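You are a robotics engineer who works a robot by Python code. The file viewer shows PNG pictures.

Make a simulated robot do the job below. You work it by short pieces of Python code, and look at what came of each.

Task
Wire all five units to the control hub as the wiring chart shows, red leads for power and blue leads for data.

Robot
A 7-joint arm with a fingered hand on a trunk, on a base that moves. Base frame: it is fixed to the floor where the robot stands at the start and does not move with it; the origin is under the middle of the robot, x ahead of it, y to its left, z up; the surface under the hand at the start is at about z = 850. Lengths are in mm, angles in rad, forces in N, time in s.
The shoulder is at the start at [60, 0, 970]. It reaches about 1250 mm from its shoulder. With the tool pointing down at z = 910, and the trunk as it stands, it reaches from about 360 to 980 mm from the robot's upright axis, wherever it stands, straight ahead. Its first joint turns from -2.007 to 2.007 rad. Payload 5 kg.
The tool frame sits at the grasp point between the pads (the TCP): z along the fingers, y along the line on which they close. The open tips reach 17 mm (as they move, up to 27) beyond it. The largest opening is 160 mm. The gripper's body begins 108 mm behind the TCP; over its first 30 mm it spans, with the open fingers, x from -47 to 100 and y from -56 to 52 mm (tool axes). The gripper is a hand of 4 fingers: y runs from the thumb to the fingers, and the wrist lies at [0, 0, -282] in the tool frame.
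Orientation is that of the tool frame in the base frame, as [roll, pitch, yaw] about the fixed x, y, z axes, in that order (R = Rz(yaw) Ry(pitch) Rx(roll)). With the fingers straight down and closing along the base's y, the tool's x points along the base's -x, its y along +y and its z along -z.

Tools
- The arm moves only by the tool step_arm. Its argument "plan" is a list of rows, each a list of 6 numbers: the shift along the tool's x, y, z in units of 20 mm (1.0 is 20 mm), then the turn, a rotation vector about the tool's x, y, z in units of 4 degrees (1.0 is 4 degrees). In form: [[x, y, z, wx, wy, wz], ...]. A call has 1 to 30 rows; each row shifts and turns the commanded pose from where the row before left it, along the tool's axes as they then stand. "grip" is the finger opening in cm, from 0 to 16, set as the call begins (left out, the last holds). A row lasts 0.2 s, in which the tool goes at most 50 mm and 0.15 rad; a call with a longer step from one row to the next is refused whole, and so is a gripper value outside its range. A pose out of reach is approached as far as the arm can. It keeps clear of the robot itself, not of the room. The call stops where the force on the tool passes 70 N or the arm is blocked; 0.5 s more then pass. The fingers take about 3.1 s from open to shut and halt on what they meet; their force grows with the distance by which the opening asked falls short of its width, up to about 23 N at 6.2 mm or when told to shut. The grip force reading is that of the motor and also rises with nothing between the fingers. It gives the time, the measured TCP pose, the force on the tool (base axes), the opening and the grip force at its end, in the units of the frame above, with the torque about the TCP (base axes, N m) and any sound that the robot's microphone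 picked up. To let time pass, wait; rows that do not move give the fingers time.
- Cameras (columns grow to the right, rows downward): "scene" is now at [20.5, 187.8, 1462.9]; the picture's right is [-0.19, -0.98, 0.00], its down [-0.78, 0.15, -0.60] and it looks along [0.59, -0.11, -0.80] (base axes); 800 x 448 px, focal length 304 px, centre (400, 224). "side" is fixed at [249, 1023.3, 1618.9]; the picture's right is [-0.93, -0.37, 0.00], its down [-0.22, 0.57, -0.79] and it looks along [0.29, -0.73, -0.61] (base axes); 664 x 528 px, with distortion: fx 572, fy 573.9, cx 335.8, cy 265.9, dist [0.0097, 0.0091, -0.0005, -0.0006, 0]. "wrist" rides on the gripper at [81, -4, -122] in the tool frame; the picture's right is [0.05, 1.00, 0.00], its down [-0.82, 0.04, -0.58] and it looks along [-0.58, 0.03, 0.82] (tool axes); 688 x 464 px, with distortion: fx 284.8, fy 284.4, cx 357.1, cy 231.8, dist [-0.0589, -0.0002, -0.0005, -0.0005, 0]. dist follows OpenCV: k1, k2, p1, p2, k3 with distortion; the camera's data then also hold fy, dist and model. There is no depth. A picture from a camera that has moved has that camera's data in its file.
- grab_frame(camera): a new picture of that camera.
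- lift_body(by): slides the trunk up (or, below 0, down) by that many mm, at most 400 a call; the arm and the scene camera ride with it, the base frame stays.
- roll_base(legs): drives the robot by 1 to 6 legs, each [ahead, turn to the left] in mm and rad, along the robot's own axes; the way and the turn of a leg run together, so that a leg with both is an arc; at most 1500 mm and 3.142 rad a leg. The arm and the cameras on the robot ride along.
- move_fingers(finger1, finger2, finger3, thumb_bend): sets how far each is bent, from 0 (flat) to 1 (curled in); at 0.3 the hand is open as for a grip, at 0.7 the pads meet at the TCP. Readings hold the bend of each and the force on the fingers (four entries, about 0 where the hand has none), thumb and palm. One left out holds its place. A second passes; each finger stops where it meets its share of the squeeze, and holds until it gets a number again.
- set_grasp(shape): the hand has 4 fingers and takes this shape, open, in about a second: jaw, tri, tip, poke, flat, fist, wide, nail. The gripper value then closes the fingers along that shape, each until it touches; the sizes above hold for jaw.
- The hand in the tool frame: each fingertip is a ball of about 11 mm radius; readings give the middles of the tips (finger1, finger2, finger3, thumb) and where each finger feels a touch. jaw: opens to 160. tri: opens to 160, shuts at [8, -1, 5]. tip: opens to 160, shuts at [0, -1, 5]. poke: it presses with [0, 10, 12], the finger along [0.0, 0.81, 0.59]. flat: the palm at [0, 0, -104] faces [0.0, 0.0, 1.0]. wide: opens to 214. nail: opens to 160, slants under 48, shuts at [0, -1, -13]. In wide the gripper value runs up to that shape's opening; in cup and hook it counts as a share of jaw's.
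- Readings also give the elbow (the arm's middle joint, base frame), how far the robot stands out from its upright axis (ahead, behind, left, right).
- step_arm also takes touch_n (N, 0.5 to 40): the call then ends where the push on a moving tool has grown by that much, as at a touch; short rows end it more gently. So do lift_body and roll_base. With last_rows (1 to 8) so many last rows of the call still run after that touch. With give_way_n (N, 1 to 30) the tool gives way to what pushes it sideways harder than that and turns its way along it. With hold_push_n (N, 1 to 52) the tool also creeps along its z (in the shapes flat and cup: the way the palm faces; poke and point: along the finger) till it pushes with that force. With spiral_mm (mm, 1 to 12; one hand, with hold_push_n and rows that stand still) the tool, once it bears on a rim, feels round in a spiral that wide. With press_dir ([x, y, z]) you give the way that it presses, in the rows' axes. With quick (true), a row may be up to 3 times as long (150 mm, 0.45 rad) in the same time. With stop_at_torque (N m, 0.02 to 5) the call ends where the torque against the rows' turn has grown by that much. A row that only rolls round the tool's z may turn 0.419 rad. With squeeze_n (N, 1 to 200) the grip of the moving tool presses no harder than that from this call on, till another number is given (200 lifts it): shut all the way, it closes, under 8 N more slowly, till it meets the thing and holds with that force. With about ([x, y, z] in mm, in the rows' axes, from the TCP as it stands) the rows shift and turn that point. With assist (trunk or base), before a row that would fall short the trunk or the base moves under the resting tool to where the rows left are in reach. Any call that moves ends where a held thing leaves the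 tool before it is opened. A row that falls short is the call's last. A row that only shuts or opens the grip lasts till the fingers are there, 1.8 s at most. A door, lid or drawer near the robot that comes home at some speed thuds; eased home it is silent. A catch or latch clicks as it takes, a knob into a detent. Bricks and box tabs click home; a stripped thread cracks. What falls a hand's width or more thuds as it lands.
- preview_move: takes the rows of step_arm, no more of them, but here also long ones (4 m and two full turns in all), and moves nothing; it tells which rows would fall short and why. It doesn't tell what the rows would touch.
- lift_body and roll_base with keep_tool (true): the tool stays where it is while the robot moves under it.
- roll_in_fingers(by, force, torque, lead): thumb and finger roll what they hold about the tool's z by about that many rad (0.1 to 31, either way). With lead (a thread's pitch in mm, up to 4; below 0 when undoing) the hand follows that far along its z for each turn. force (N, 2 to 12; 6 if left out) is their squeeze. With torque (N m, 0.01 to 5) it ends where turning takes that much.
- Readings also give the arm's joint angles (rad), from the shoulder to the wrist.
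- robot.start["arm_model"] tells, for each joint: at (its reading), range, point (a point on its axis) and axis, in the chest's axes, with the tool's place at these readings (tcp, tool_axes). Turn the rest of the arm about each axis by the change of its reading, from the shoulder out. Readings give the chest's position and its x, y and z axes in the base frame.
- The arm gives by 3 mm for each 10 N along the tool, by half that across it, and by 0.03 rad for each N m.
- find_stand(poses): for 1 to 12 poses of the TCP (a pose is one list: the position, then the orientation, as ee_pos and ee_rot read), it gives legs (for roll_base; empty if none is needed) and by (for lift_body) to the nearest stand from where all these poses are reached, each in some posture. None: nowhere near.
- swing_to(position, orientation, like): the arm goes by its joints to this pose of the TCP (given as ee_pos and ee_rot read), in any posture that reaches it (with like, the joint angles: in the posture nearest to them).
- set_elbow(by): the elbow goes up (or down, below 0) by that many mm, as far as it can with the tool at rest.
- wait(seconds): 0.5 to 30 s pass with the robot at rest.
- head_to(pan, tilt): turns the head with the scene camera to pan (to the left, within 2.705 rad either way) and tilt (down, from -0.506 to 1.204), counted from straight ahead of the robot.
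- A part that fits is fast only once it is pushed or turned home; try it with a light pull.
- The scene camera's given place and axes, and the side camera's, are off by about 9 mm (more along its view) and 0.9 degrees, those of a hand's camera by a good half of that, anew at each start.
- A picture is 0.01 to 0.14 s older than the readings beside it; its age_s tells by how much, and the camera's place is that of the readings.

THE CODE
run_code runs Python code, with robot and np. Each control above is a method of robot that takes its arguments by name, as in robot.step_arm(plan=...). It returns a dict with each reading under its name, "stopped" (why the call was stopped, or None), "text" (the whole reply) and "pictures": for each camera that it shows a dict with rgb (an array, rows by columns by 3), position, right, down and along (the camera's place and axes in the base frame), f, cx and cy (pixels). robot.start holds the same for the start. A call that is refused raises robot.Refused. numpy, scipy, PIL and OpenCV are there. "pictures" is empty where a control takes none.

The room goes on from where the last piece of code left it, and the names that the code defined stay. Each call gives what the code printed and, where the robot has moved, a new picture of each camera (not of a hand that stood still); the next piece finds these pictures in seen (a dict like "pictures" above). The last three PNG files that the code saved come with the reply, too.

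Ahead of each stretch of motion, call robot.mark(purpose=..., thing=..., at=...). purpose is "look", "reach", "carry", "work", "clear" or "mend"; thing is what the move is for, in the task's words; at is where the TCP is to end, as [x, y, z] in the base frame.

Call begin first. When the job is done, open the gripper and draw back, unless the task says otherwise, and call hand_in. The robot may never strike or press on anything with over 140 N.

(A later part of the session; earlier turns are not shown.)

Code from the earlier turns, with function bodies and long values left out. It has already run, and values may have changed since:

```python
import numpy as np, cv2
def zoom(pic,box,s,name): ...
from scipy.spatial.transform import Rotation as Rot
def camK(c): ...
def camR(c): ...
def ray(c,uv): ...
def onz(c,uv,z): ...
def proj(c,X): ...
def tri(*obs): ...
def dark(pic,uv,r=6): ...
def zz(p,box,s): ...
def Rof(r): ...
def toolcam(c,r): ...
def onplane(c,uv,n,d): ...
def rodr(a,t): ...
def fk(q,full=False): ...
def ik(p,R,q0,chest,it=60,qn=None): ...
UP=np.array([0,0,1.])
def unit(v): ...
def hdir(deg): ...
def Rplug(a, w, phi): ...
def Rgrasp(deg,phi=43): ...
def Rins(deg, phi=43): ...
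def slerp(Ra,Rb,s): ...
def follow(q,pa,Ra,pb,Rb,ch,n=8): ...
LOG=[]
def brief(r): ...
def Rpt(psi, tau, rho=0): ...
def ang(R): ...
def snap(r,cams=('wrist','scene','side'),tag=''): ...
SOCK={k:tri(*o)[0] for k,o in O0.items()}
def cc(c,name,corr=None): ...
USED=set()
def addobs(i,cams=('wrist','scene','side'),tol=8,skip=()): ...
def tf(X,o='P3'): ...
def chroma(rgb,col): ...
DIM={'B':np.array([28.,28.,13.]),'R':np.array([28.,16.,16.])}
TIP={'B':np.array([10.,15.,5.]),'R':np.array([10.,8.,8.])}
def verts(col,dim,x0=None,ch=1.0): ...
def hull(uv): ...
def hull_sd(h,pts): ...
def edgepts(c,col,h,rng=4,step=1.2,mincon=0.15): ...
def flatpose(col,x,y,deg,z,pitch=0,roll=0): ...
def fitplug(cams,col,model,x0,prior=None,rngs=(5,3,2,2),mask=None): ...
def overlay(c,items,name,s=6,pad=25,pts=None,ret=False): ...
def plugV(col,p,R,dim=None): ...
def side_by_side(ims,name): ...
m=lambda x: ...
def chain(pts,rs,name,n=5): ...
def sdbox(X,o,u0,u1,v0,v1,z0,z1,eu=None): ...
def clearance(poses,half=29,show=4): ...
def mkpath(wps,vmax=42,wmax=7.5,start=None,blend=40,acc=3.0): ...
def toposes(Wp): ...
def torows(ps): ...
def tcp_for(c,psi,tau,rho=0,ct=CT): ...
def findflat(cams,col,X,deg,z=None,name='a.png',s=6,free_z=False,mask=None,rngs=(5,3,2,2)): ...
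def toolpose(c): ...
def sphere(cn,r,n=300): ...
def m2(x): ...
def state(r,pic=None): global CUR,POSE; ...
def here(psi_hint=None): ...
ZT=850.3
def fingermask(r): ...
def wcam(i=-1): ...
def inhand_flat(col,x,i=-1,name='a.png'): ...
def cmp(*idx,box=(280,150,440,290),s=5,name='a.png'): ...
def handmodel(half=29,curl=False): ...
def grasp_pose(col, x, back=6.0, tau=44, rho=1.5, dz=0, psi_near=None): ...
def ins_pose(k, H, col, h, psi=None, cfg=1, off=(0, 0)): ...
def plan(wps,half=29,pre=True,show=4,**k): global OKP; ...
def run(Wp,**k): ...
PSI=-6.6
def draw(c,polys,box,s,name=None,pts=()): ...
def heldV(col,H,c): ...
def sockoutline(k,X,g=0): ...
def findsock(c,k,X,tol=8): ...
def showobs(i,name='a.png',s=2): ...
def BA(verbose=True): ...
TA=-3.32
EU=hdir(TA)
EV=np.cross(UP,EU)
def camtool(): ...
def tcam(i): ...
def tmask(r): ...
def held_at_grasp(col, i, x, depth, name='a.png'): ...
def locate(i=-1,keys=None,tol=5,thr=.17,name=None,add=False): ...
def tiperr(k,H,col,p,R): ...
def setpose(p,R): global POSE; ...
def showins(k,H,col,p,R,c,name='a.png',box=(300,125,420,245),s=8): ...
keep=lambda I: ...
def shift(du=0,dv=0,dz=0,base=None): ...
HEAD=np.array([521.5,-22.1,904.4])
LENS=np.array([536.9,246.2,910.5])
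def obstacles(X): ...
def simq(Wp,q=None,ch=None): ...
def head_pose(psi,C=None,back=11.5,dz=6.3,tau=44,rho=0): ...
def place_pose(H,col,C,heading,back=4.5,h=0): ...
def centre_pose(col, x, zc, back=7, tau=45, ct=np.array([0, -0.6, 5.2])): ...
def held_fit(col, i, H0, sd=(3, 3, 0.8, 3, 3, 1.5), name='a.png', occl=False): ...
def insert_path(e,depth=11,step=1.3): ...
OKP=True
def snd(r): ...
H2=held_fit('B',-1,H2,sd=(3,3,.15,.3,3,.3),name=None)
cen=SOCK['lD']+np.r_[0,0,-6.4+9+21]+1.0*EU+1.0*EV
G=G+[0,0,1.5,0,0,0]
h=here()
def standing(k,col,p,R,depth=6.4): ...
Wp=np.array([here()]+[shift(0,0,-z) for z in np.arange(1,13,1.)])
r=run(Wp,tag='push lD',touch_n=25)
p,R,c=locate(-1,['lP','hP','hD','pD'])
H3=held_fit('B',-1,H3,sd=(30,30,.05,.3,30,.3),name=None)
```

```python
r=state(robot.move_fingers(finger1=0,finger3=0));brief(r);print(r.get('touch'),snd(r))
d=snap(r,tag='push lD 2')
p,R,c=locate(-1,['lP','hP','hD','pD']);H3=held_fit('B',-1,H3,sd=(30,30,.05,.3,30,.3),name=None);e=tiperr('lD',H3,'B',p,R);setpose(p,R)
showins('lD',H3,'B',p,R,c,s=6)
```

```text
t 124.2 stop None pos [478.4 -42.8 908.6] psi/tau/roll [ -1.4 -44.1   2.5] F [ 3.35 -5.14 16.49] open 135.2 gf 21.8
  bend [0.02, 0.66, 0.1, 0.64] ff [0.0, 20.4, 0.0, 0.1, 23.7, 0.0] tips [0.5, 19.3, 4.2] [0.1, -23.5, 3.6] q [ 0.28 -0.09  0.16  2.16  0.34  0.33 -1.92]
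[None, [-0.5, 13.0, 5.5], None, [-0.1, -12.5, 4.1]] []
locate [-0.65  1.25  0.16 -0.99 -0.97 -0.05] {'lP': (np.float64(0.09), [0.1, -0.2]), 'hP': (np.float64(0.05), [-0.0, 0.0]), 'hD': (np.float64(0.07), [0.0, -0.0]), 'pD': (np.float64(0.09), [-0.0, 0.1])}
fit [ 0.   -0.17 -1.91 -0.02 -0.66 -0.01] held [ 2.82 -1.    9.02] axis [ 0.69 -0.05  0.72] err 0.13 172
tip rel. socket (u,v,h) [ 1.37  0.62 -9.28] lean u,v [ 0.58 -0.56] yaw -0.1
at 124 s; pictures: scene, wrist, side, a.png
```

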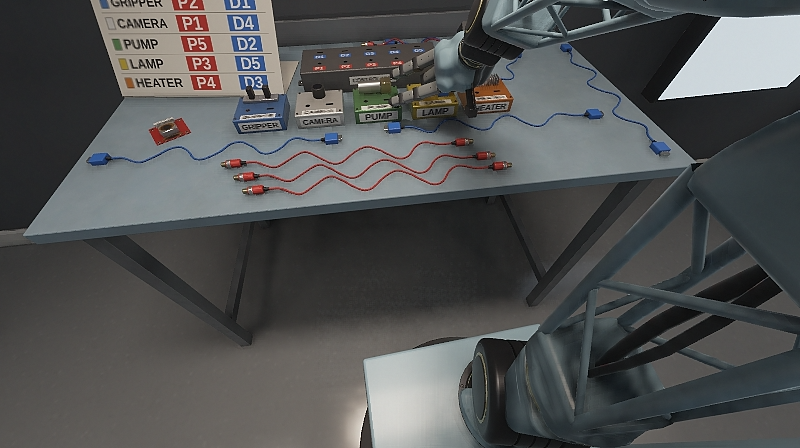

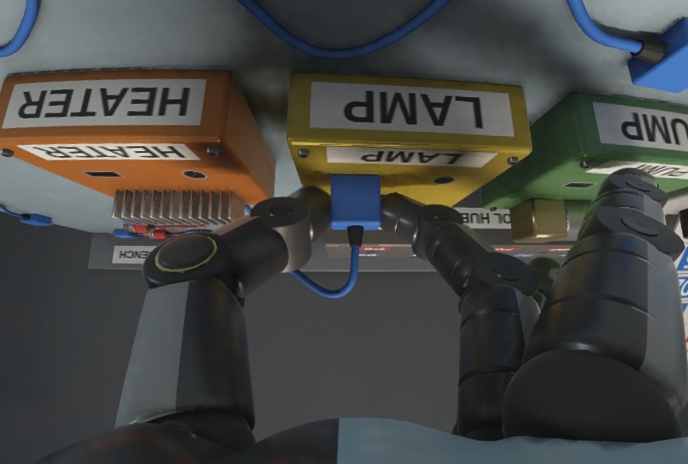

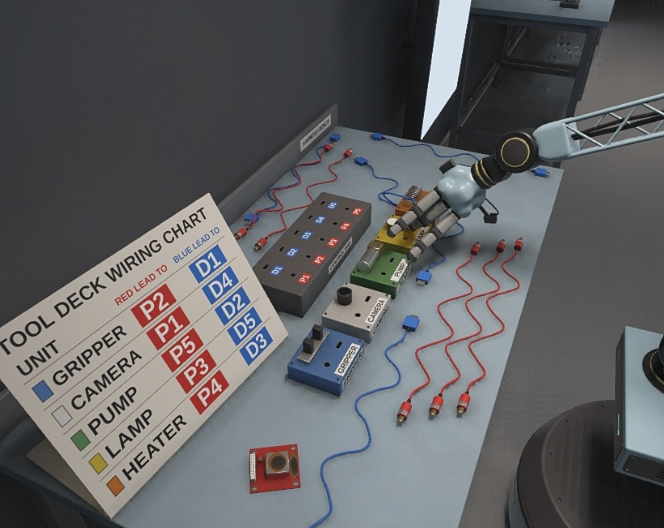

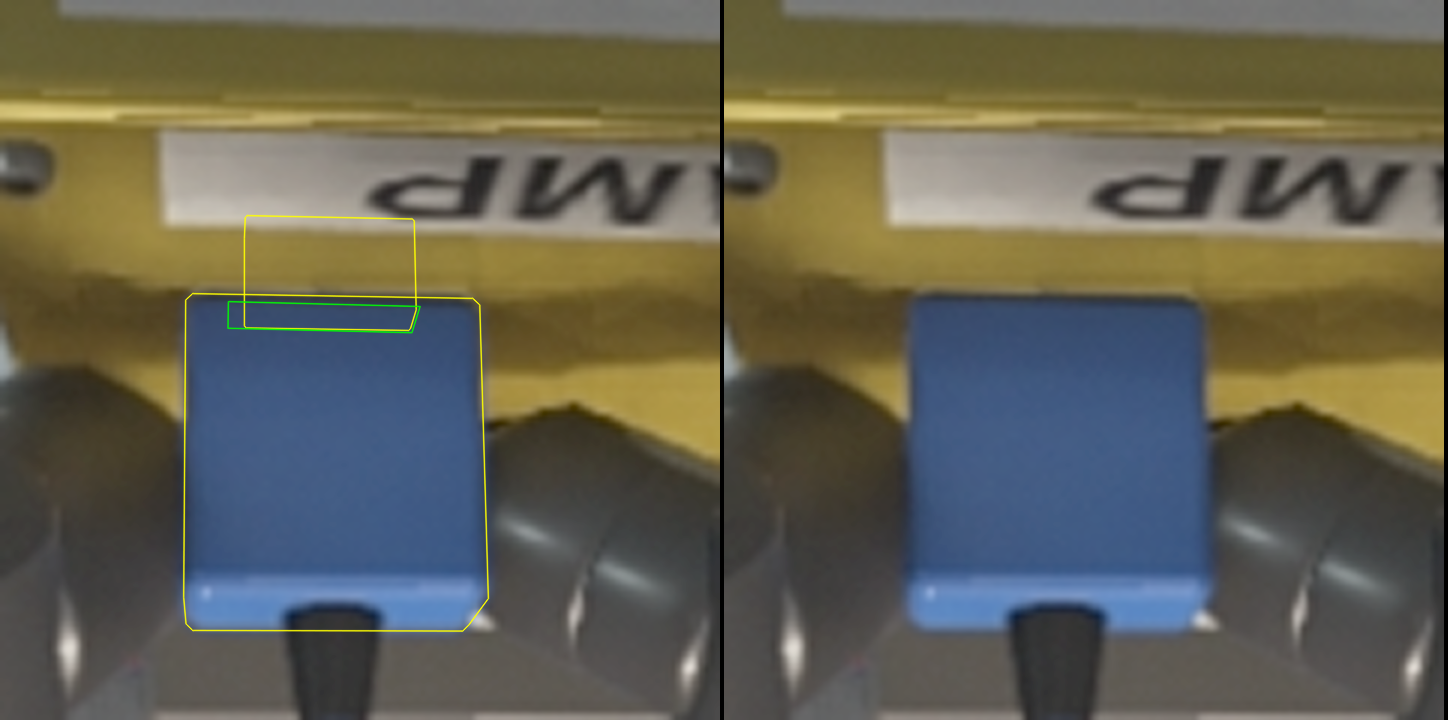

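```python
h=here()
r=run(np.array([h]+[shift(.3*k,-.3*k,-1.3*k) for k in(1,2,3)]+[shift(.9,-.9,-3.9)]*2),tag='press lD');print(r.get('touch'),snd(r))
p,R,c=locate(-1,['lP','hP','hD','pD']);H4=held_fit('B',-1,H3,sd=(30,30,.02,.3,30,.3),name=None);e=tiperr('lD',H4,'B',p,R);setpose(p,R)
h=here();F=np.array(r['mean force']) if 'mean force' in r else np.array(r['force'])
up=np.r_[F[:2]*.3,F[2]*.45+2.2]
r=run(np.array([h]+[h+np.r_[up*k/4,0,0,0] for k in(1,2,3,4,4,4,4)]),tag='pull lD');print(r.get('touch'),snd(r))
p,R,c=locate(-1,['lP','hP','hD','pD']);H4=held_fit('B',-1,H4,sd=(30,30,.02,.3,30,.3),name=None);e=tiperr('lD',H4,'B',p,R);setpose(p,R)
cmp(-3,-2,-1,box=(300,140,420,260))
```

```text
t 125.3 stop None pos [478.3 -43.3 906.5] psi/tau/roll [ -1.4 -44.5   2.4] F [ 5.8  -1.24 23.71] open 131.5 gf 23.6
  bend [0.04, 0.66, 0.1, 0.64] ff [0.0, 23.2, 0.0, 0.1, 24.2, 0.1] tips [0.5, 19.3, 4.2] [0.2, -23.3, 3.0] q [ 0.27 -0.09  0.16  2.16  0.35  0.32 -1.93]
  miss [ 0.3  -0.39  2.58  0.04 -0.27 -0.12]
[None, [-0.2, 13.6, 5.0], None, [0.0, -12.4, 3.4]] []
locate [ 0.79  0.14 -0.18 -0.18  0.93  1.25] {'lP': (np.float64(0.1), [0.0, -0.0]), 'hP': (np.float64(0.05), [-0.0, 0.1]), 'hD': (np.float64(0.07), [0.0, -0.1])}
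fit [-0.68 -0.29  0.   -0.02 -0.52 -0.01] held [ 2.36 -0.68  8.55] axis [ 0.69 -0.04  0.72] err 0.21 172
tip rel. socket (u,v,h) [ 2.52  0.77 -9.71] lean u,v [ 0.86 -0.07] yaw 0.0
t 126.8 stop None pos [479.6 -43.1 909.8] psi/tau/roll [ -1.5 -43.4   2.5] F [-1.36 -0.94  0.49] open 131.5 gf 20.6
  bend [0.04, 0.66, 0.1, 0.64] ff [0.0, 20.7, 0.0, 0.0, 21.4, 0.0] tips [0.5, 19.3, 4.2] [0.1, -22.2, 2.2] q [ 0.28 -0.09  0.16  2.15  0.33  0.34 -1.91]
  miss [ -1.02   1.25 -12.09  -0.07   0.99   0.25]
[None, [0.9, 12.4, 4.7], None, [-0.3, -12.6, 3.7]] []
locate [-0.7   0.76  0.12 -0.58 -0.07 -1.54] {'lP': (np.float64(0.11), [0.0, -0.0]), 'hP': (np.float64(0.05), [-0.0, -0.0]), 'hD': (np.float64(0.06), [0.0, 0.0])}
fit [ 1.76  0.18  0.   -0.05  0.57 -0.01] held [ 3.57 -0.93  9.81] axis [ 0.69 -0.05  0.72] err 0.19 172
tip rel. socket (u,v,h) [ 3.01  0.65 -9.96] lean u,v [-0.1 -0.5] yaw 0.0
at 127 s; pictures: scene, wrist, side, a.png
```

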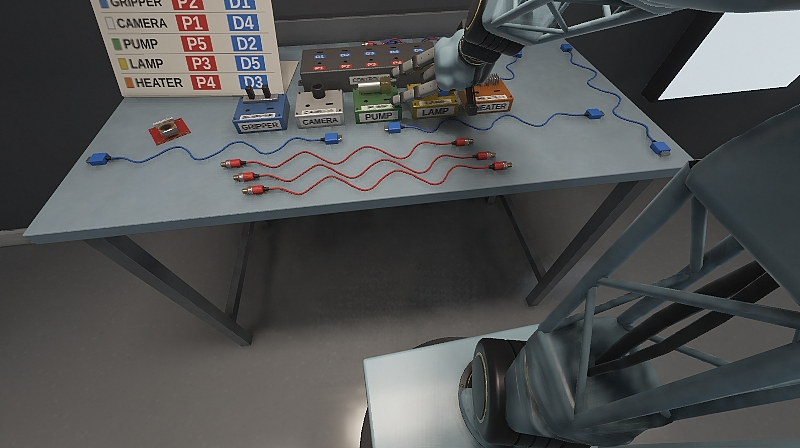

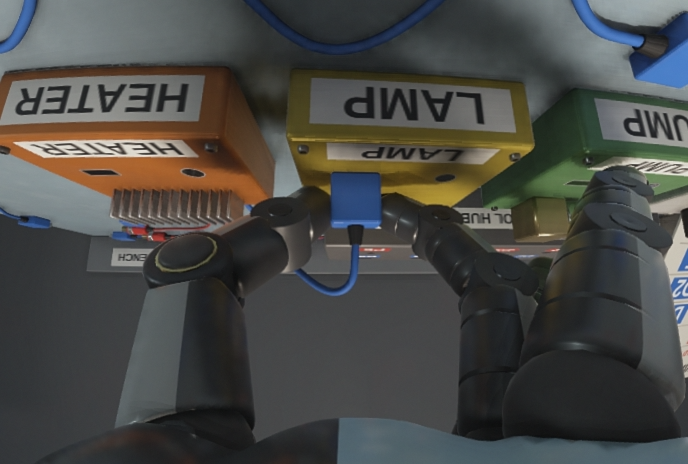

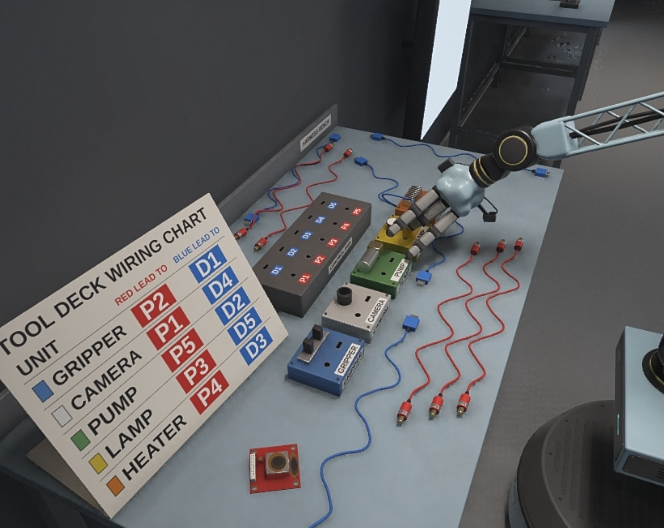

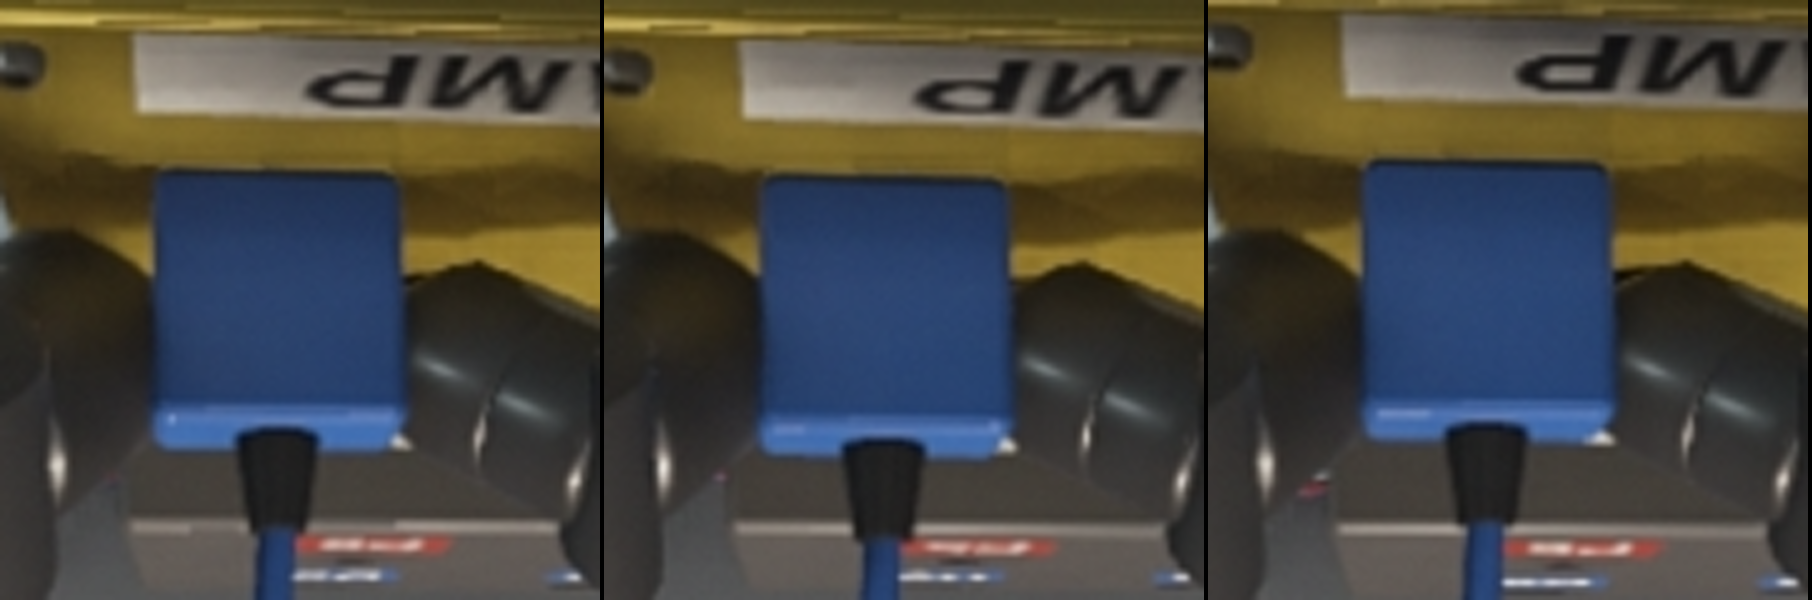

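```python
h=here();up=np.array([-.4,-.3,3.2])
r=run(np.array([h]+[h+np.r_[up*k/2,0,0,0] for k in(1,2,2,2,2)]),tag='pull lD');print(r.get('touch'),snd(r))
p,R,c=locate(-1,['lP','hP','hD','pD']);H4=held_fit('B',-1,H4,sd=(30,30,.02,.3,30,.3),name=None);e=tiperr('lD',H4,'B',p,R);setpose(p,R)
cmp(-2,-1,box=(300,140,420,260))
```

```text
t 127.9 stop None pos [481.4 -42.5 910.8] psi/tau/roll [ -1.6 -43.4   2.6] F [-2.65  1.37 -3.07] open 131.4 gf 19.7
  bend [0.04, 0.65, 0.1, 0.64] ff [0.0, 20.5, 0.0, 0.0, 19.4, 0.0] tips [-0.1, 19.8, 6.3] [0.1, -22.2, 2.2] q [ 0.28 -0.09  0.16  2.14  0.33  0.35 -1.91]
  miss [ 1.62 -0.79 -2.26  0.    0.18 -0.04]
[None, [-1.1, 13.2, 4.4], None, [-0.8, -12.7, 3.9]] []
locate [ 0.38  0.65 -0.61 -0.58  1.01  1.85] {'lP': (np.float64(0.06), [0.0, 0.0]), 'hP': (np.float64(0.05), [-0.1, 0.0]), 'hD': (np.float64(0.07), [0.0, -0.0])}
fit [ 0.32 -0.22  0.   -0.07 -0.47  0.01] held [ 3.8  -0.73 10.05] axis [ 0.69 -0.04  0.72] err 0.26 172
tip rel. socket (u,v,h) [ 3.72  0.59 -8.51] lean u,v [-0.25  0.05] yaw 0.1
at 128 s; pictures: scene, wrist, side, a.png
```

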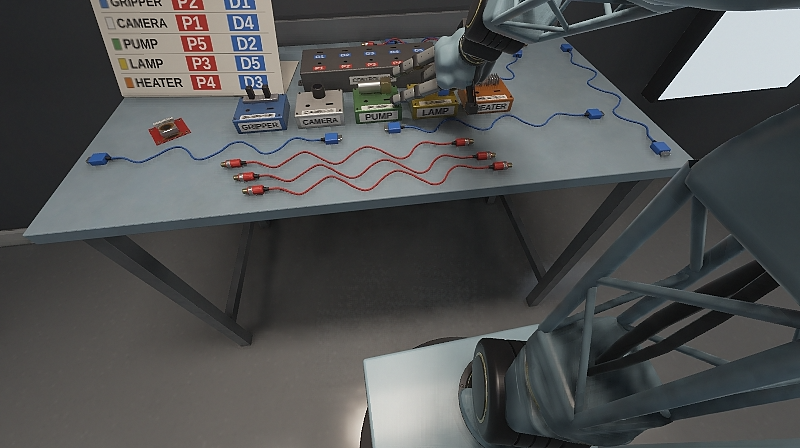

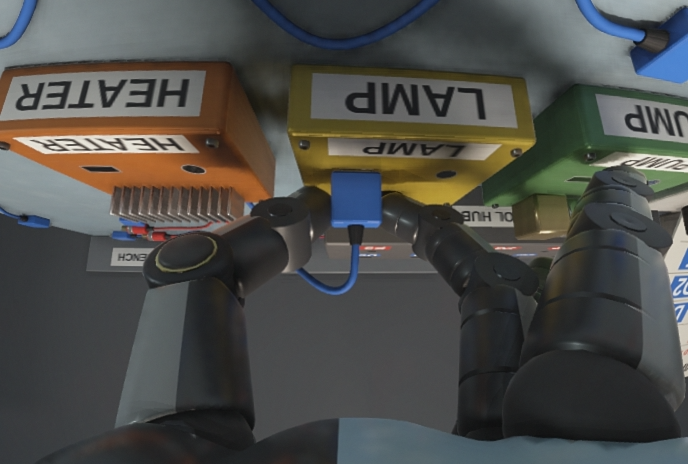

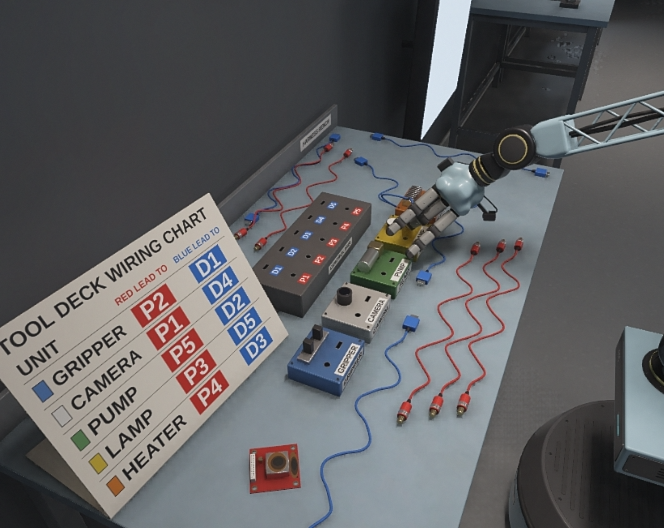

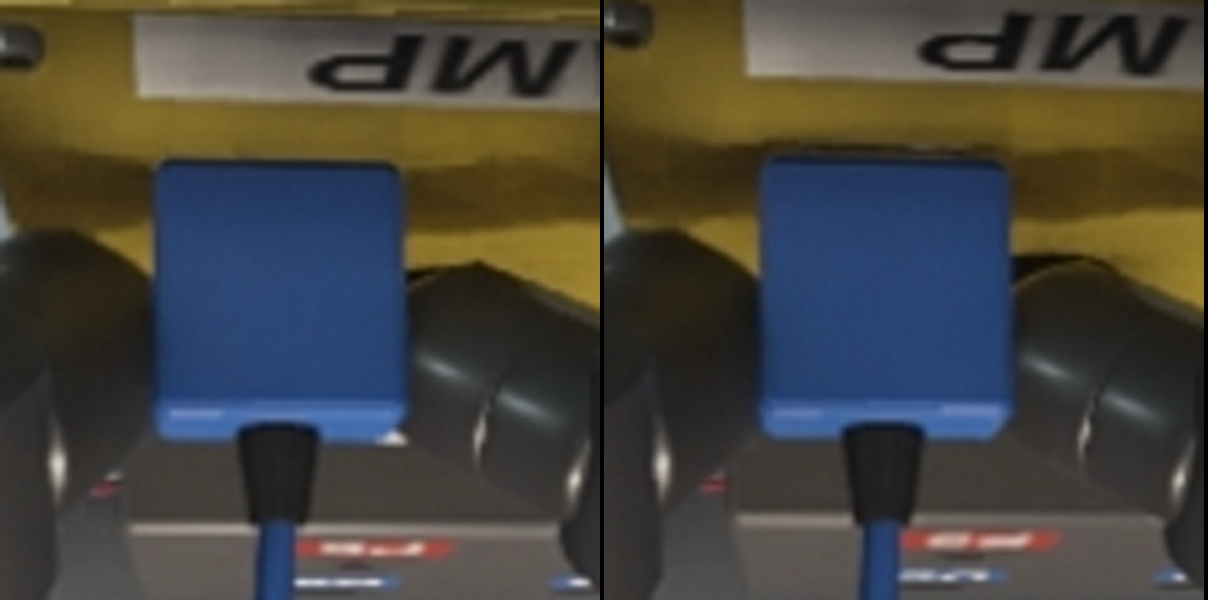

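```python
h=here()
r=run(np.array([h]+[h+np.r_[np.array([-.3,.2,-4.])*k,0,0,0] for k in(.5,1,1,1,1)]),tag='re-press');print(snd(r))
p,R,c=locate(-1,['lP','hP','hD','pD']);H4=held_fit('B',-1,H4,sd=(30,30,.02,.3,30,.3),name=None);e=tiperr('lD',H4,'B',p,R);setpose(p,R)
h=here()
r=run(np.array([h]+[h+np.r_[np.array([0,0,-7.])*k,0,0,0] for k in(.33,.66,1,1,1)]),tag='re-press');print(snd(r))
p,R,c=locate(-1,['lP','hP','hD','pD']);H4=held_fit('B',-1,H4,sd=(30,30,.02,.3,30,.3),name=None);e=tiperr('lD',H4,'B',p,R);setpose(p,R)
cmp(-3,-2,-1,box=(300,140,420,260))
```

```text
t 129.0 stop None pos [481.5 -42.6 910.4] psi/tau/roll [ -1.5 -43.7   2.6] F [-2.35  1.57 -0.24] open 131.4 gf 20.4
  bend [0.04, 0.66, 0.1, 0.64] ff [0.0, 21.3, 0.1, 0.0, 19.9, 0.0] tips [-0.1, 19.8, 6.3] [-0.3, -22.1, 3.0] q [ 0.28 -0.09  0.16  2.14  0.33  0.34 -1.92]
  miss [ 0.57 -0.56  2.95 -0.04 -0.17 -0.12]
[]
locate [ 0.12  0.51 -0.21 -0.51  0.63  1.28] {'lP': (np.float64(0.06), [0.0, 0.0]), 'hP': (np.float64(0.05), [-0.0, -0.0]), 'hD': (np.float64(0.07), [0.0, 0.0])}
fit [-0.45 -0.08  0.   -0.07 -0.15  0.  ] held [ 3.49 -0.63  9.74] axis [ 0.69 -0.04  0.72] err 0.30 172
tip rel. socket (u,v,h) [ 4.01  0.58 -8.5 ] lean u,v [-0.05  0.16] yaw 0.2
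t 130.1 stop None pos [480.7 -43.3 908.3] psi/tau/roll [ -1.4 -43.9   2.6] F [-1.99  0.47 11.63] open 131.2 gf 22.6
  bend [0.04, 0.65, 0.1, 0.64] ff [0.0, 23.1, 0.1, 0.0, 22.2, 0.0] tips [0.2, 19.8, 4.4] [-0.3, -22.1, 3.0] q [ 0.27 -0.09  0.16  2.15  0.34  0.33 -1.92]
  miss [-0.32  0.1   4.72 -0.03 -0.31 -0.1 ]
[]
locate [-0.44 -0.14 -0.02  0.15  1.23 -0.41] {'lP': (np.float64(0.1), [0.0, -0.0]), 'hP': (np.float64(0.05), [-0.1, -0.0]), 'hD': (np.float64(0.06), [0.1, 0.0])}
fit [-0.88 -0.21  0.   -0.02  0.14 -0.  ] held [ 2.89 -0.38  9.11] axis [ 0.69 -0.04  0.72] err 0.18 172
tip rel. socket (u,v,h) [  3.82   0.5  -10.04] lean u,v [ 0.25 -0.07] yaw 0.2
at 130 s; pictures: scene, wrist, side, a.png
```

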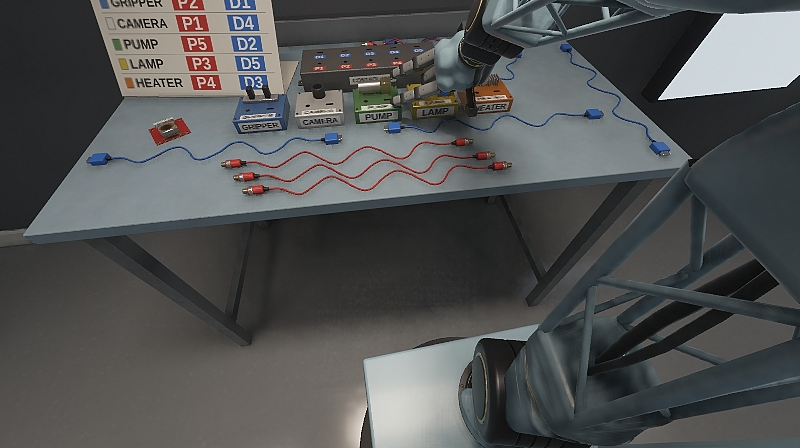

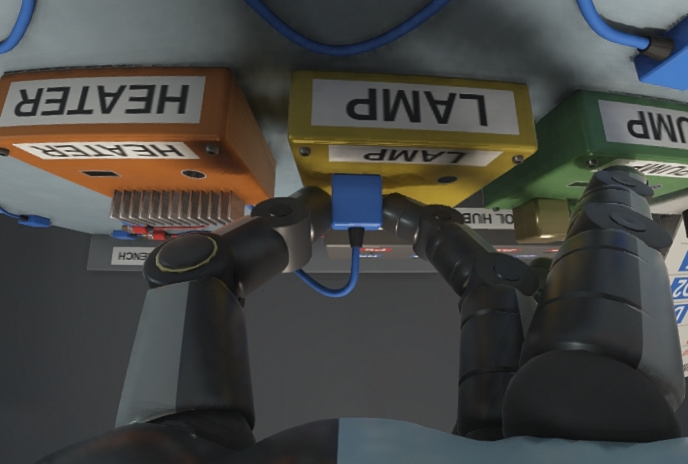

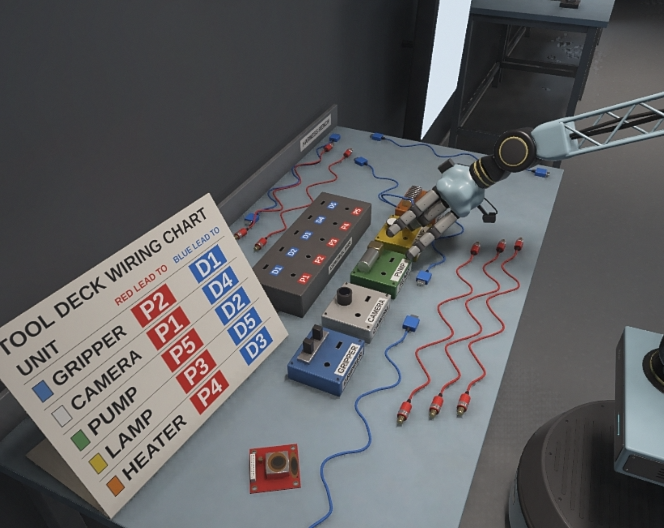

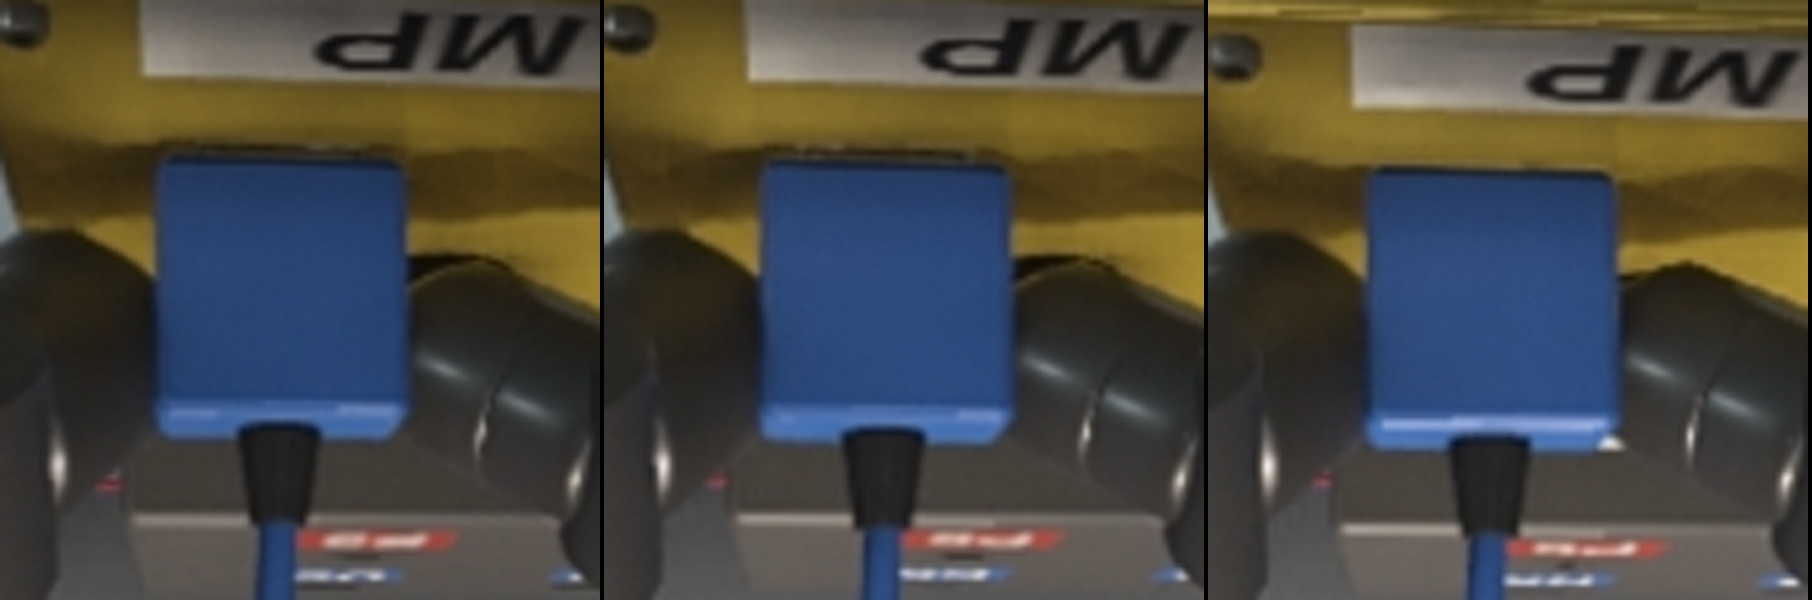

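```python
robot.mark(purpose='clear',thing='blue lead',at=[450,-43,950])
h=here()
r=run(np.array([h,h+[-.8,.2,4.5,0,0,0],h+[-.8,.2,4.5,0,0,0],h+[-.8,.2,4.5,0,0,0]]),pics=False,grip=3.6)
h=here()
Wp=plan([h+np.r_[-22*EU+28*UP,0,0,0]],vmax=12)
r=run(Wp,tag='clear lD');USED.add('lD')
p,R,c=locate(-1,['lP','hP','hD','pD'],add=True);setpose(p,R)
def seatcheck(k,col,p,R,c,name='a.png',s=7,psi=0):
    a=-UP;Rp=np.array([a,-EV,np.cross(a,-EV)]).T;cen=SOCK[k]+UP*(DIM[col][0]/2)
    m=lambda v:(cen+v[0]*EU*.2+v[1]*EV+v[2]*UP,Rot.from_rotvec(np.radians(v[3])*EU).as_matrix()@Rp,DIM[col])
    v,E,e=fitplug([c],col,m,np.zeros(4),prior=[.02,9,9,9],rngs=(4,2,2));print('seat',k,'v,h,lean',v[1:],'err %.2f'%e)
    if name: overlay(c,plugV(col,*m(v)[:2])[:1],name,s,25,E[0])
    return v
seatcheck('lD','B',p,R,c);
```

```text
t 131.2 stop None pos [480.2 -43.6 907.2] psi/tau/roll [ -1.4 -43.7   2.6] F [-0.66  0.05  1.49] open 37.0 gf 0.2
  bend [0.05, 0.62, 0.06, 0.61] ff [0.1, 0.0, 0.0, 0.1, 0.1, 0.1] tips [-0.2, 27.7, 6.9] [-0.1, -30.2, 3.8] q [ 0.27 -0.09  0.16  2.15  0.33  0.34 -1.92]
  miss [ 0.11 -0.63 -6.51 -0.26  0.42  0.04]
clear: unit l/nail 1.3@0, unit l/thumb 2.7@0, unit p/f1 3.1@0, unit l/f2 5.8@0
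6 rows; every row is in reach
t 132.9 stop None pos [458.1 -41.3 934.8] psi/tau/roll [ -1.4 -43.7   2.6] F [ 0.5  0.5 -0.4] open 36.5 gf 0.0
  bend [0.02, 0.61, 0.06, 0.6] ff [0.0, 0.0, 0.1, 0.0, 0.0, 0.0] tips [0.1, 28.6, 7.3] [0.3, -30.9, 4.6] q [ 0.28 -0.16  0.15  2.15  0.32  0.4  -1.9 ]
  miss [ 0.4   1.23  0.78  0.12 -0.07  0.04]
locate [-0.78  0.38 -0.63 -0.23  2.43 -0.47] {'lP': (np.float64(0.06), [-0.1, -0.0]), 'hP': (np.float64(0.05), [-0.0, 0.0]), 'hD': (np.float64(0.07), [0.0, 0.0]), 'pD': (np.float64(0.07), [0.1, 0.0])}
seat lD v,h,lean [0.31 0.27 0.09] err 0.30
at 133 s; pictures: scene, wrist, side, a.png
```

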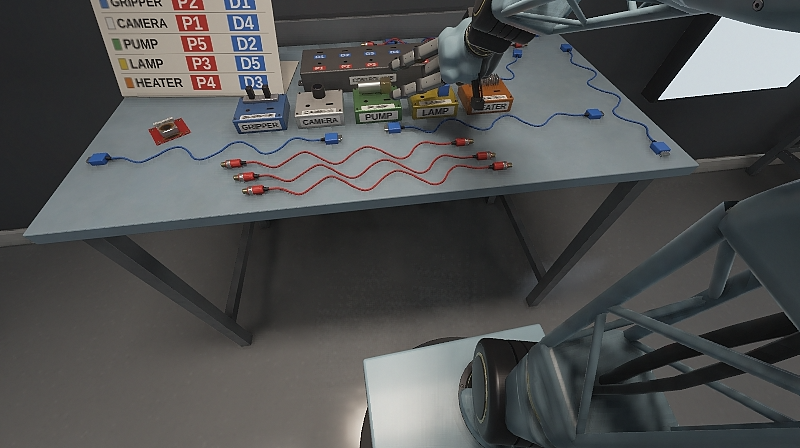

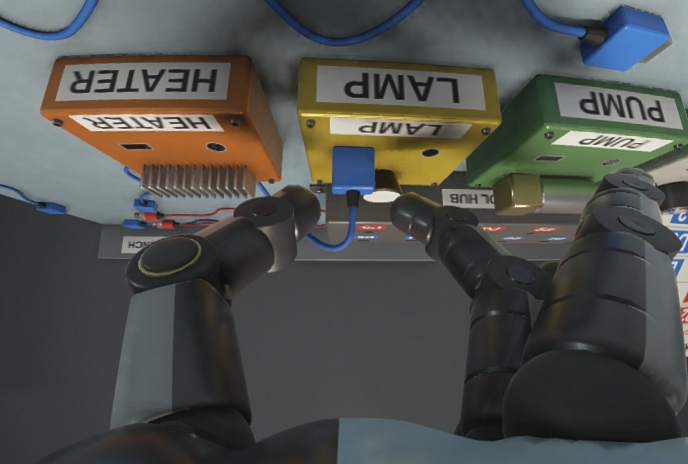

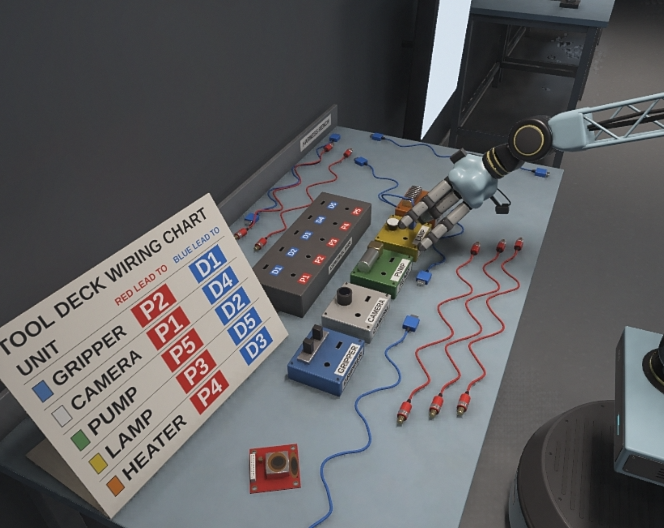

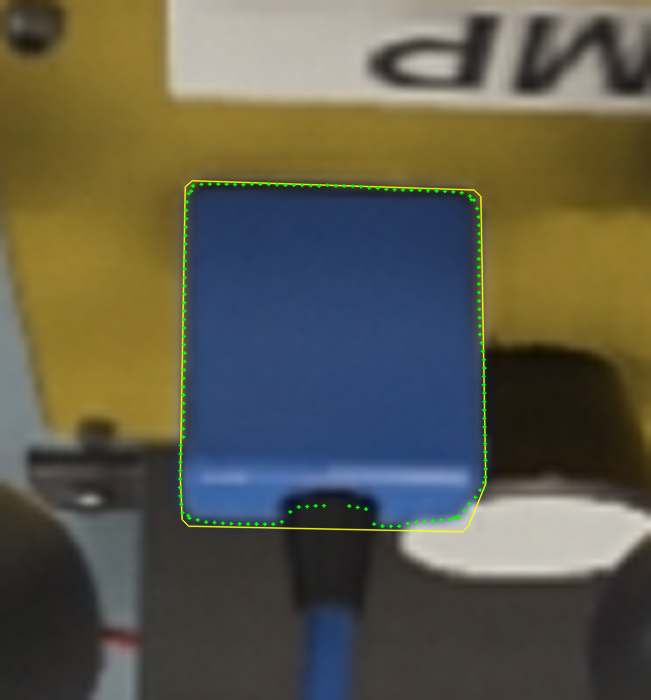

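```python
DRIFT=False
_hm=handmodel
def handmodel(half=29):
    N,Pn,Rs=_hm(half)
    if DRIFT:
        H=chain([(30,98,3),(30,87,-23),(30,66,-58)],[11,12,13],'f1d')+chain([(-30,98,3),(-30,87,-23),(-30,66,-58)],[11,12,13],'f3d')
        N=N+[h[0] for h in H];Pn=np.vstack([Pn,[h[1] for h in H]]);Rs=np.r_[Rs,[h[2] for h in H]]
    return N,Pn,Rs
DRIFT=True
for C,nm in((HEAD,'head'),(LENS,'lens')):
  for psi in(-180,-165,-150,-135,-125,-115,-105,55,70,80,90,105):
    print(nm,psi,end=' ');clearance(toposes([head_pose(psi,C,tau=45,rho=1.9)]),25,3)
DRIFT=False
sd_=cc(LOG[-1]['side'],'side');w0=wcam(0)
x=findflat([w0,cc(LOG[0]['side'],'side')],'B',[703,-345],-3,name=None)
x=findflat([sd_],'B',x,x[2],name='a.png')
```

```text
head -180 clear: unit h/f3d -4.9@0, head/thumb 0.9@0, plug lD/f2 2.1@0
head -165 clear: feat h/f3d -18.6@0, feat h/f3 -12.8@0, unit h/f3d -4.9@0
head -150 clear: feat h/f3d -12.2@0, unit h/f3d -4.2@0, feat h/f3 -4.1@0
head -135 clear: head/thumb 0.9@0, feat h/f3d 0.9@0, head/f2 3.1@0
head -125 clear: plug lD/thumb 0.2@0, head/thumb 0.9@0, head/f2 3.1@0
head -115 clear: plug lD/thumb -7.0@0, head/thumb 0.9@0, head/f2 3.1@0
head -105 clear: plug lD/thumb -12.8@0, hub/f3d -3.3@0, head/thumb 0.9@0
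head 55 clear: unit p/f3d -4.9@0, head/thumb 0.9@0, head/f2 3.1@0
head 70 clear: head/thumb 0.9@0, unit l/f3d 1.1@0, head/f2 3.1@0
head 80 clear: head/thumb 0.9@0, head/f2 3.1@0, unit l/f3d 7.2@0
head 90 clear: head/thumb 0.9@0, head/f2 3.1@0, unit l/nail 7.5@0
head 105 clear: head/thumb 0.9@0, head/f2 3.1@0, plug lD/f2 3.9@0
lens -180 clear: lens/thumb 0.9@0, unit p/f3d 2.4@0, lens/f2 3.1@0
lens -165 clear: feat p/f3d -20.9@0, feat p/f3 -11.5@0, lens/thumb 0.9@0
lens -150 clear: feat p/f3d -10.9@0, feat p/f3 -3.0@0, lens/thumb 0.9@0
lens -135 clear: hub/f3 -4.6@0, lens/thumb 0.9@0, feat p/f3d 2.0@0
lens -125 clear: hub/f3 -9.4@0, hub/f3d -9.2@0, lens/thumb 0.9@0
lens -115 clear: hub/f3d -21.5@0, hub/f3 -9.4@0, lens/thumb 0.9@0
lens -105 clear: hub/f3d -21.5@0, hub/f3 -9.4@0, lens/thumb 0.9@0
lens 55 clear: lens/thumb 0.9@0, unit g/f3d 2.4@0, lens/f2 3.1@0
lens 70 clear: lens/thumb 0.9@0, lens/f2 3.1@0, unit c/f3d 5.9@0
lens 80 clear: lens/thumb 0.9@0, lens/f2 3.1@0, unit c/f3d 12.0@0
lens 90 clear: lens/thumb 0.9@0, lens/f2 3.1@0, lens/nail 12.8@0
lens 105 clear: lens/thumb 0.9@0, lens/f2 3.1@0, lens/nail 12.8@0
plug [ 711.35 -348.82   -5.39] err 0.55 [70, 31]
plug [ 709.76 -351.62  -43.15] err 0.37 [29]
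at 133 s; pictures: a.png
```

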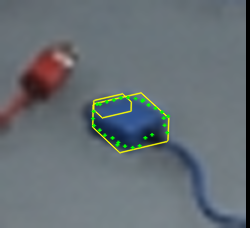

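```python
def hover_to(col,x,via=(),psi_near=None,tau=44,rho=0.5,up=50,grip=None,vmax=42,tag='hover',pre=True):
    G=grasp_pose(col,x,back=7,tau=tau,rho=rho,psi_near=psi_near);print('grasp',G,end=' ');clearance(toposes([G]),30 if col=='B' else 25,4)
    Wp=plan(list(via)+[G+[0,0,up+25,0,0,0],G+[0,0,up,0,0,0]],30,vmax=vmax,wmax=8,blend=45)
    robot.mark(purpose='reach',thing={'B':'blue lead','R':'red lead'}[col],at=G[:3].round().tolist())
    k={} if grip is None else {'grip':grip}
    return run(Wp,tag=tag,**k)
h=here()
r=hover_to('B',[711,-349,-5],via=[h+[-10,-20,60,-15,10,-2]],psi_near=-180)
w=wcam();x=findflat([w],'B',[711,-349],-5,s=7)
```

```text
grasp [ 700.46 -348.93  869.23 -187.     44.      0.5 ] clear: table/f3 -2.5@0, table/nail -0.0@0, table/thumb 2.8@0, table/f2 3.9@0
clear: plug lD/thumb 14.2@0, plug lD/f2 17.2@0, plug lD/nail 21.3@0, unit l/nail 29.1@0
29 rows; every row is in reach
t 139.1 stop None pos [ 699.  -346.7  919.5] psi/tau/roll [173.1  44.1   0.3] F [-0.4  0.2  0.8] open 36.5 gf 0.1
  bend [0.02, 0.61, 0.06, 0.6] ff [0.0, 0.1, 0.0, 0.1, 0.0, 0.1] tips [0.1, 28.6, 7.3] [0.3, -30.9, 4.6] q [ 0.37  0.48 -0.13  1.4   0.54  0.6   0.88]
  miss [ 0.19  1.94 -1.54  0.07  0.07 -0.24]
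plug [ 710.52 -347.58  -25.47] err 0.30 [125]
at 139 s; pictures: scene, wrist, side, a.png
```

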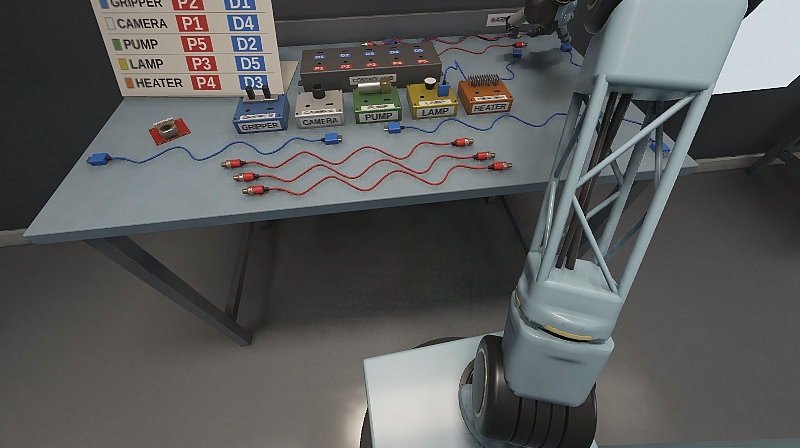

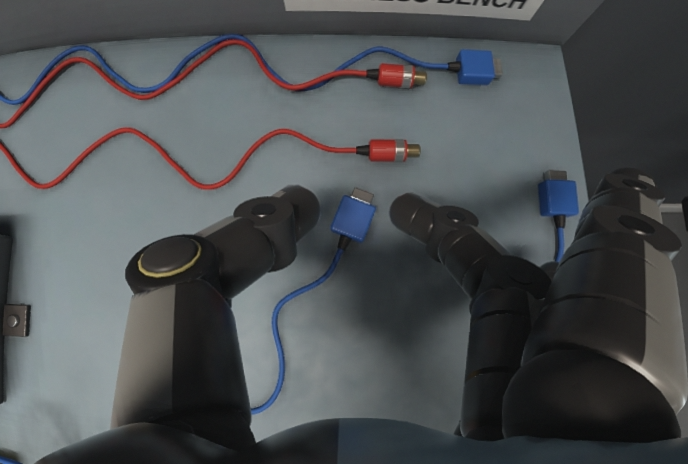

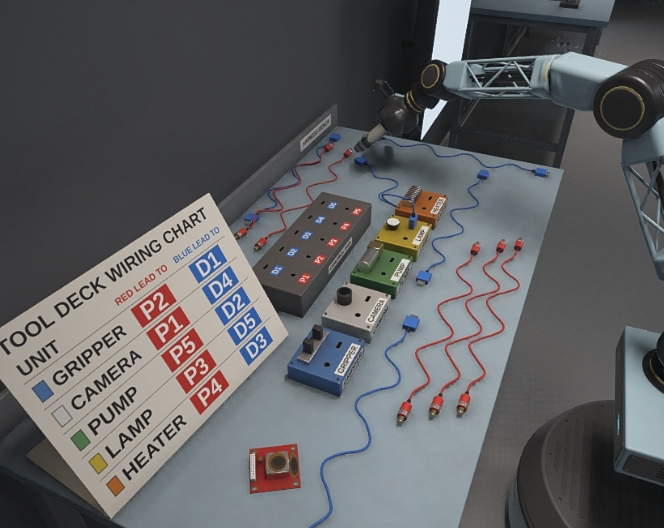

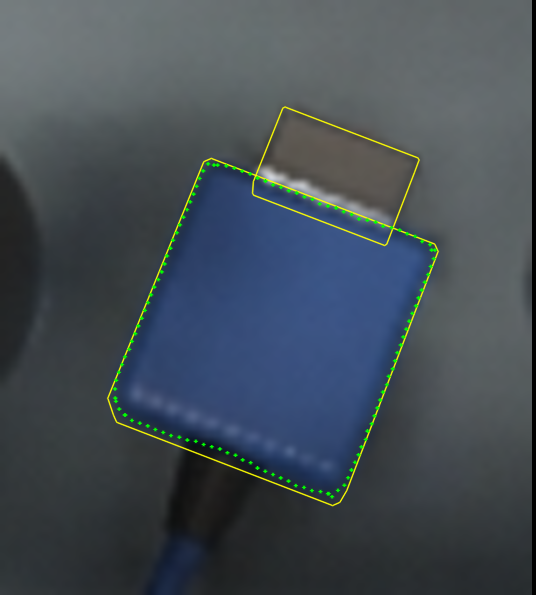

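```python
for k,(col,uv,dg) in {'R4b':('R',(388,151),-93),'R5b':('R',(397,76),-93),'B5b':('B',(476,66),-93),'B4a':('B',(558,196),-3)}.items():
    print(k,end=' ');findflat([w],col,onz(w,uv,857),dg,name=None)
print('board foot',[tf(onz(w,u,ZT)) for u in[(563,45),(400,37),(250,36)]])
def pinch(col,x,back=7,tau=44,rho=1.5,dz=0,sq=13,show=True):
    global OKP,IG
    G=grasp_pose(col,x,back=back,tau=tau,rho=rho,dz=dz);h=here()
    A=mkpath([G+[0,0,min(26,(h[2]-G[2])*.6),0,0,0],G+[0,0,3,0,0,0]],vmax=13,wmax=6,blend=8,acc=2)
    clearance(toposes(np.vstack([A,G])),30 if col=='B' else 25,3)
    t=robot.preview_move(plan=torows(toposes(np.vstack([A,G]))))['text'].split('\n')[0];OKP='every row' in t
    if not OKP: print(t)
    r=run(A,pics=False,quiet=True)
    r=run(np.array([G+[0,0,3-k*1.1,0,0,0] for k in range(8)]),pics=False,touch_n=2.5,quiet=True)
    print('touch',r['stopped'] is not None,r.get('touch'),'off',here()-G)
    snap(r,cams=('wrist',),tag='down')
    r=state(robot.step_arm(plan=[[0]*6]*4,grip=0,squeeze_n=sq));brief(r);print(r.get('touch'))
    snap(r,cams=('wrist',),tag='pinched');IG=len(LOG)-1
    if show: cmp(-2,-1)
    R=POSE[1];return -min((R@np.array([s*8,-33.3,19.]))[2] for s in(-1,1))
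def _run(Wp,tag='',pics=True,quiet=False,**k):
    global PSI
    rows=torows(toposes(Wp))
    for i in range(0,len(rows),30):
        r=state(robot.step_arm(plan=rows[i:i+30],**k));PSI=Wp[min(i+30,len(rows))][3]
        if r['stopped']: break
    if not quiet: brief(r);print('  miss',here()-Wp[-1],snd(r))
    if pics: snap(r,tag=tag)
    return r
dep=pinch('B',x);HELD=held_at_grasp('B',IG,x,dep,name=None)
```

```text
R4b plug [ 762.02 -378.8   -94.51] err 0.27 [88]
R5b plug [ 826.55 -391.41  -97.86] err 0.23 [89]
B5b plug [ 834.86 -460.11  -91.71] err 0.72 [113]
B4a plug [ 716.48 -511.76   -1.26] err 0.71 [122]
board foot [array([ 260.81, -647.76,  850.3 ]), array([ 258.78, -492.7 ,  850.3 ]), array([ 258.5 , -363.25,  850.3 ])]
clear: table/nail -0.0@8, table/f3 0.2@8, table/thumb 2.8@8
touch True [None, None, None, [-8.1, -33.9, 19.1]] off [-0.07 -1.22 -0.12 -0.12  0.36  0.13]
t 144.9 stop None pos [ 699.  -346.5  871.5] psi/tau/roll [152.3  44.3   2.5] F [-0.48 -0.05  2.05] open 18.9 gf 13.4
  bend [0.17, 0.66, 0.12, 0.65] ff [0.1, 11.1, 3.8, 0.0, 11.4, 0.1] tips [-0.6, 18.7, 6.4] [-0.7, -23.4, 4.0] q [ 0.    0.53 -0.5   1.49  0.3   0.42  1.45]
[None, [-1.6, 12.3, 9.1], [-36.3, 111.9, 0.9], [-2.3, -14.2, 7.0]]
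held [-3.49 -1.89 16.44] axis [ 0.72 -0.02  0.7 ] w [ 0.02 -1.   -0.04] err 0.50 97 pose-depth 21.0
at 145 s; pictures: scene, wrist, side, a.png
```

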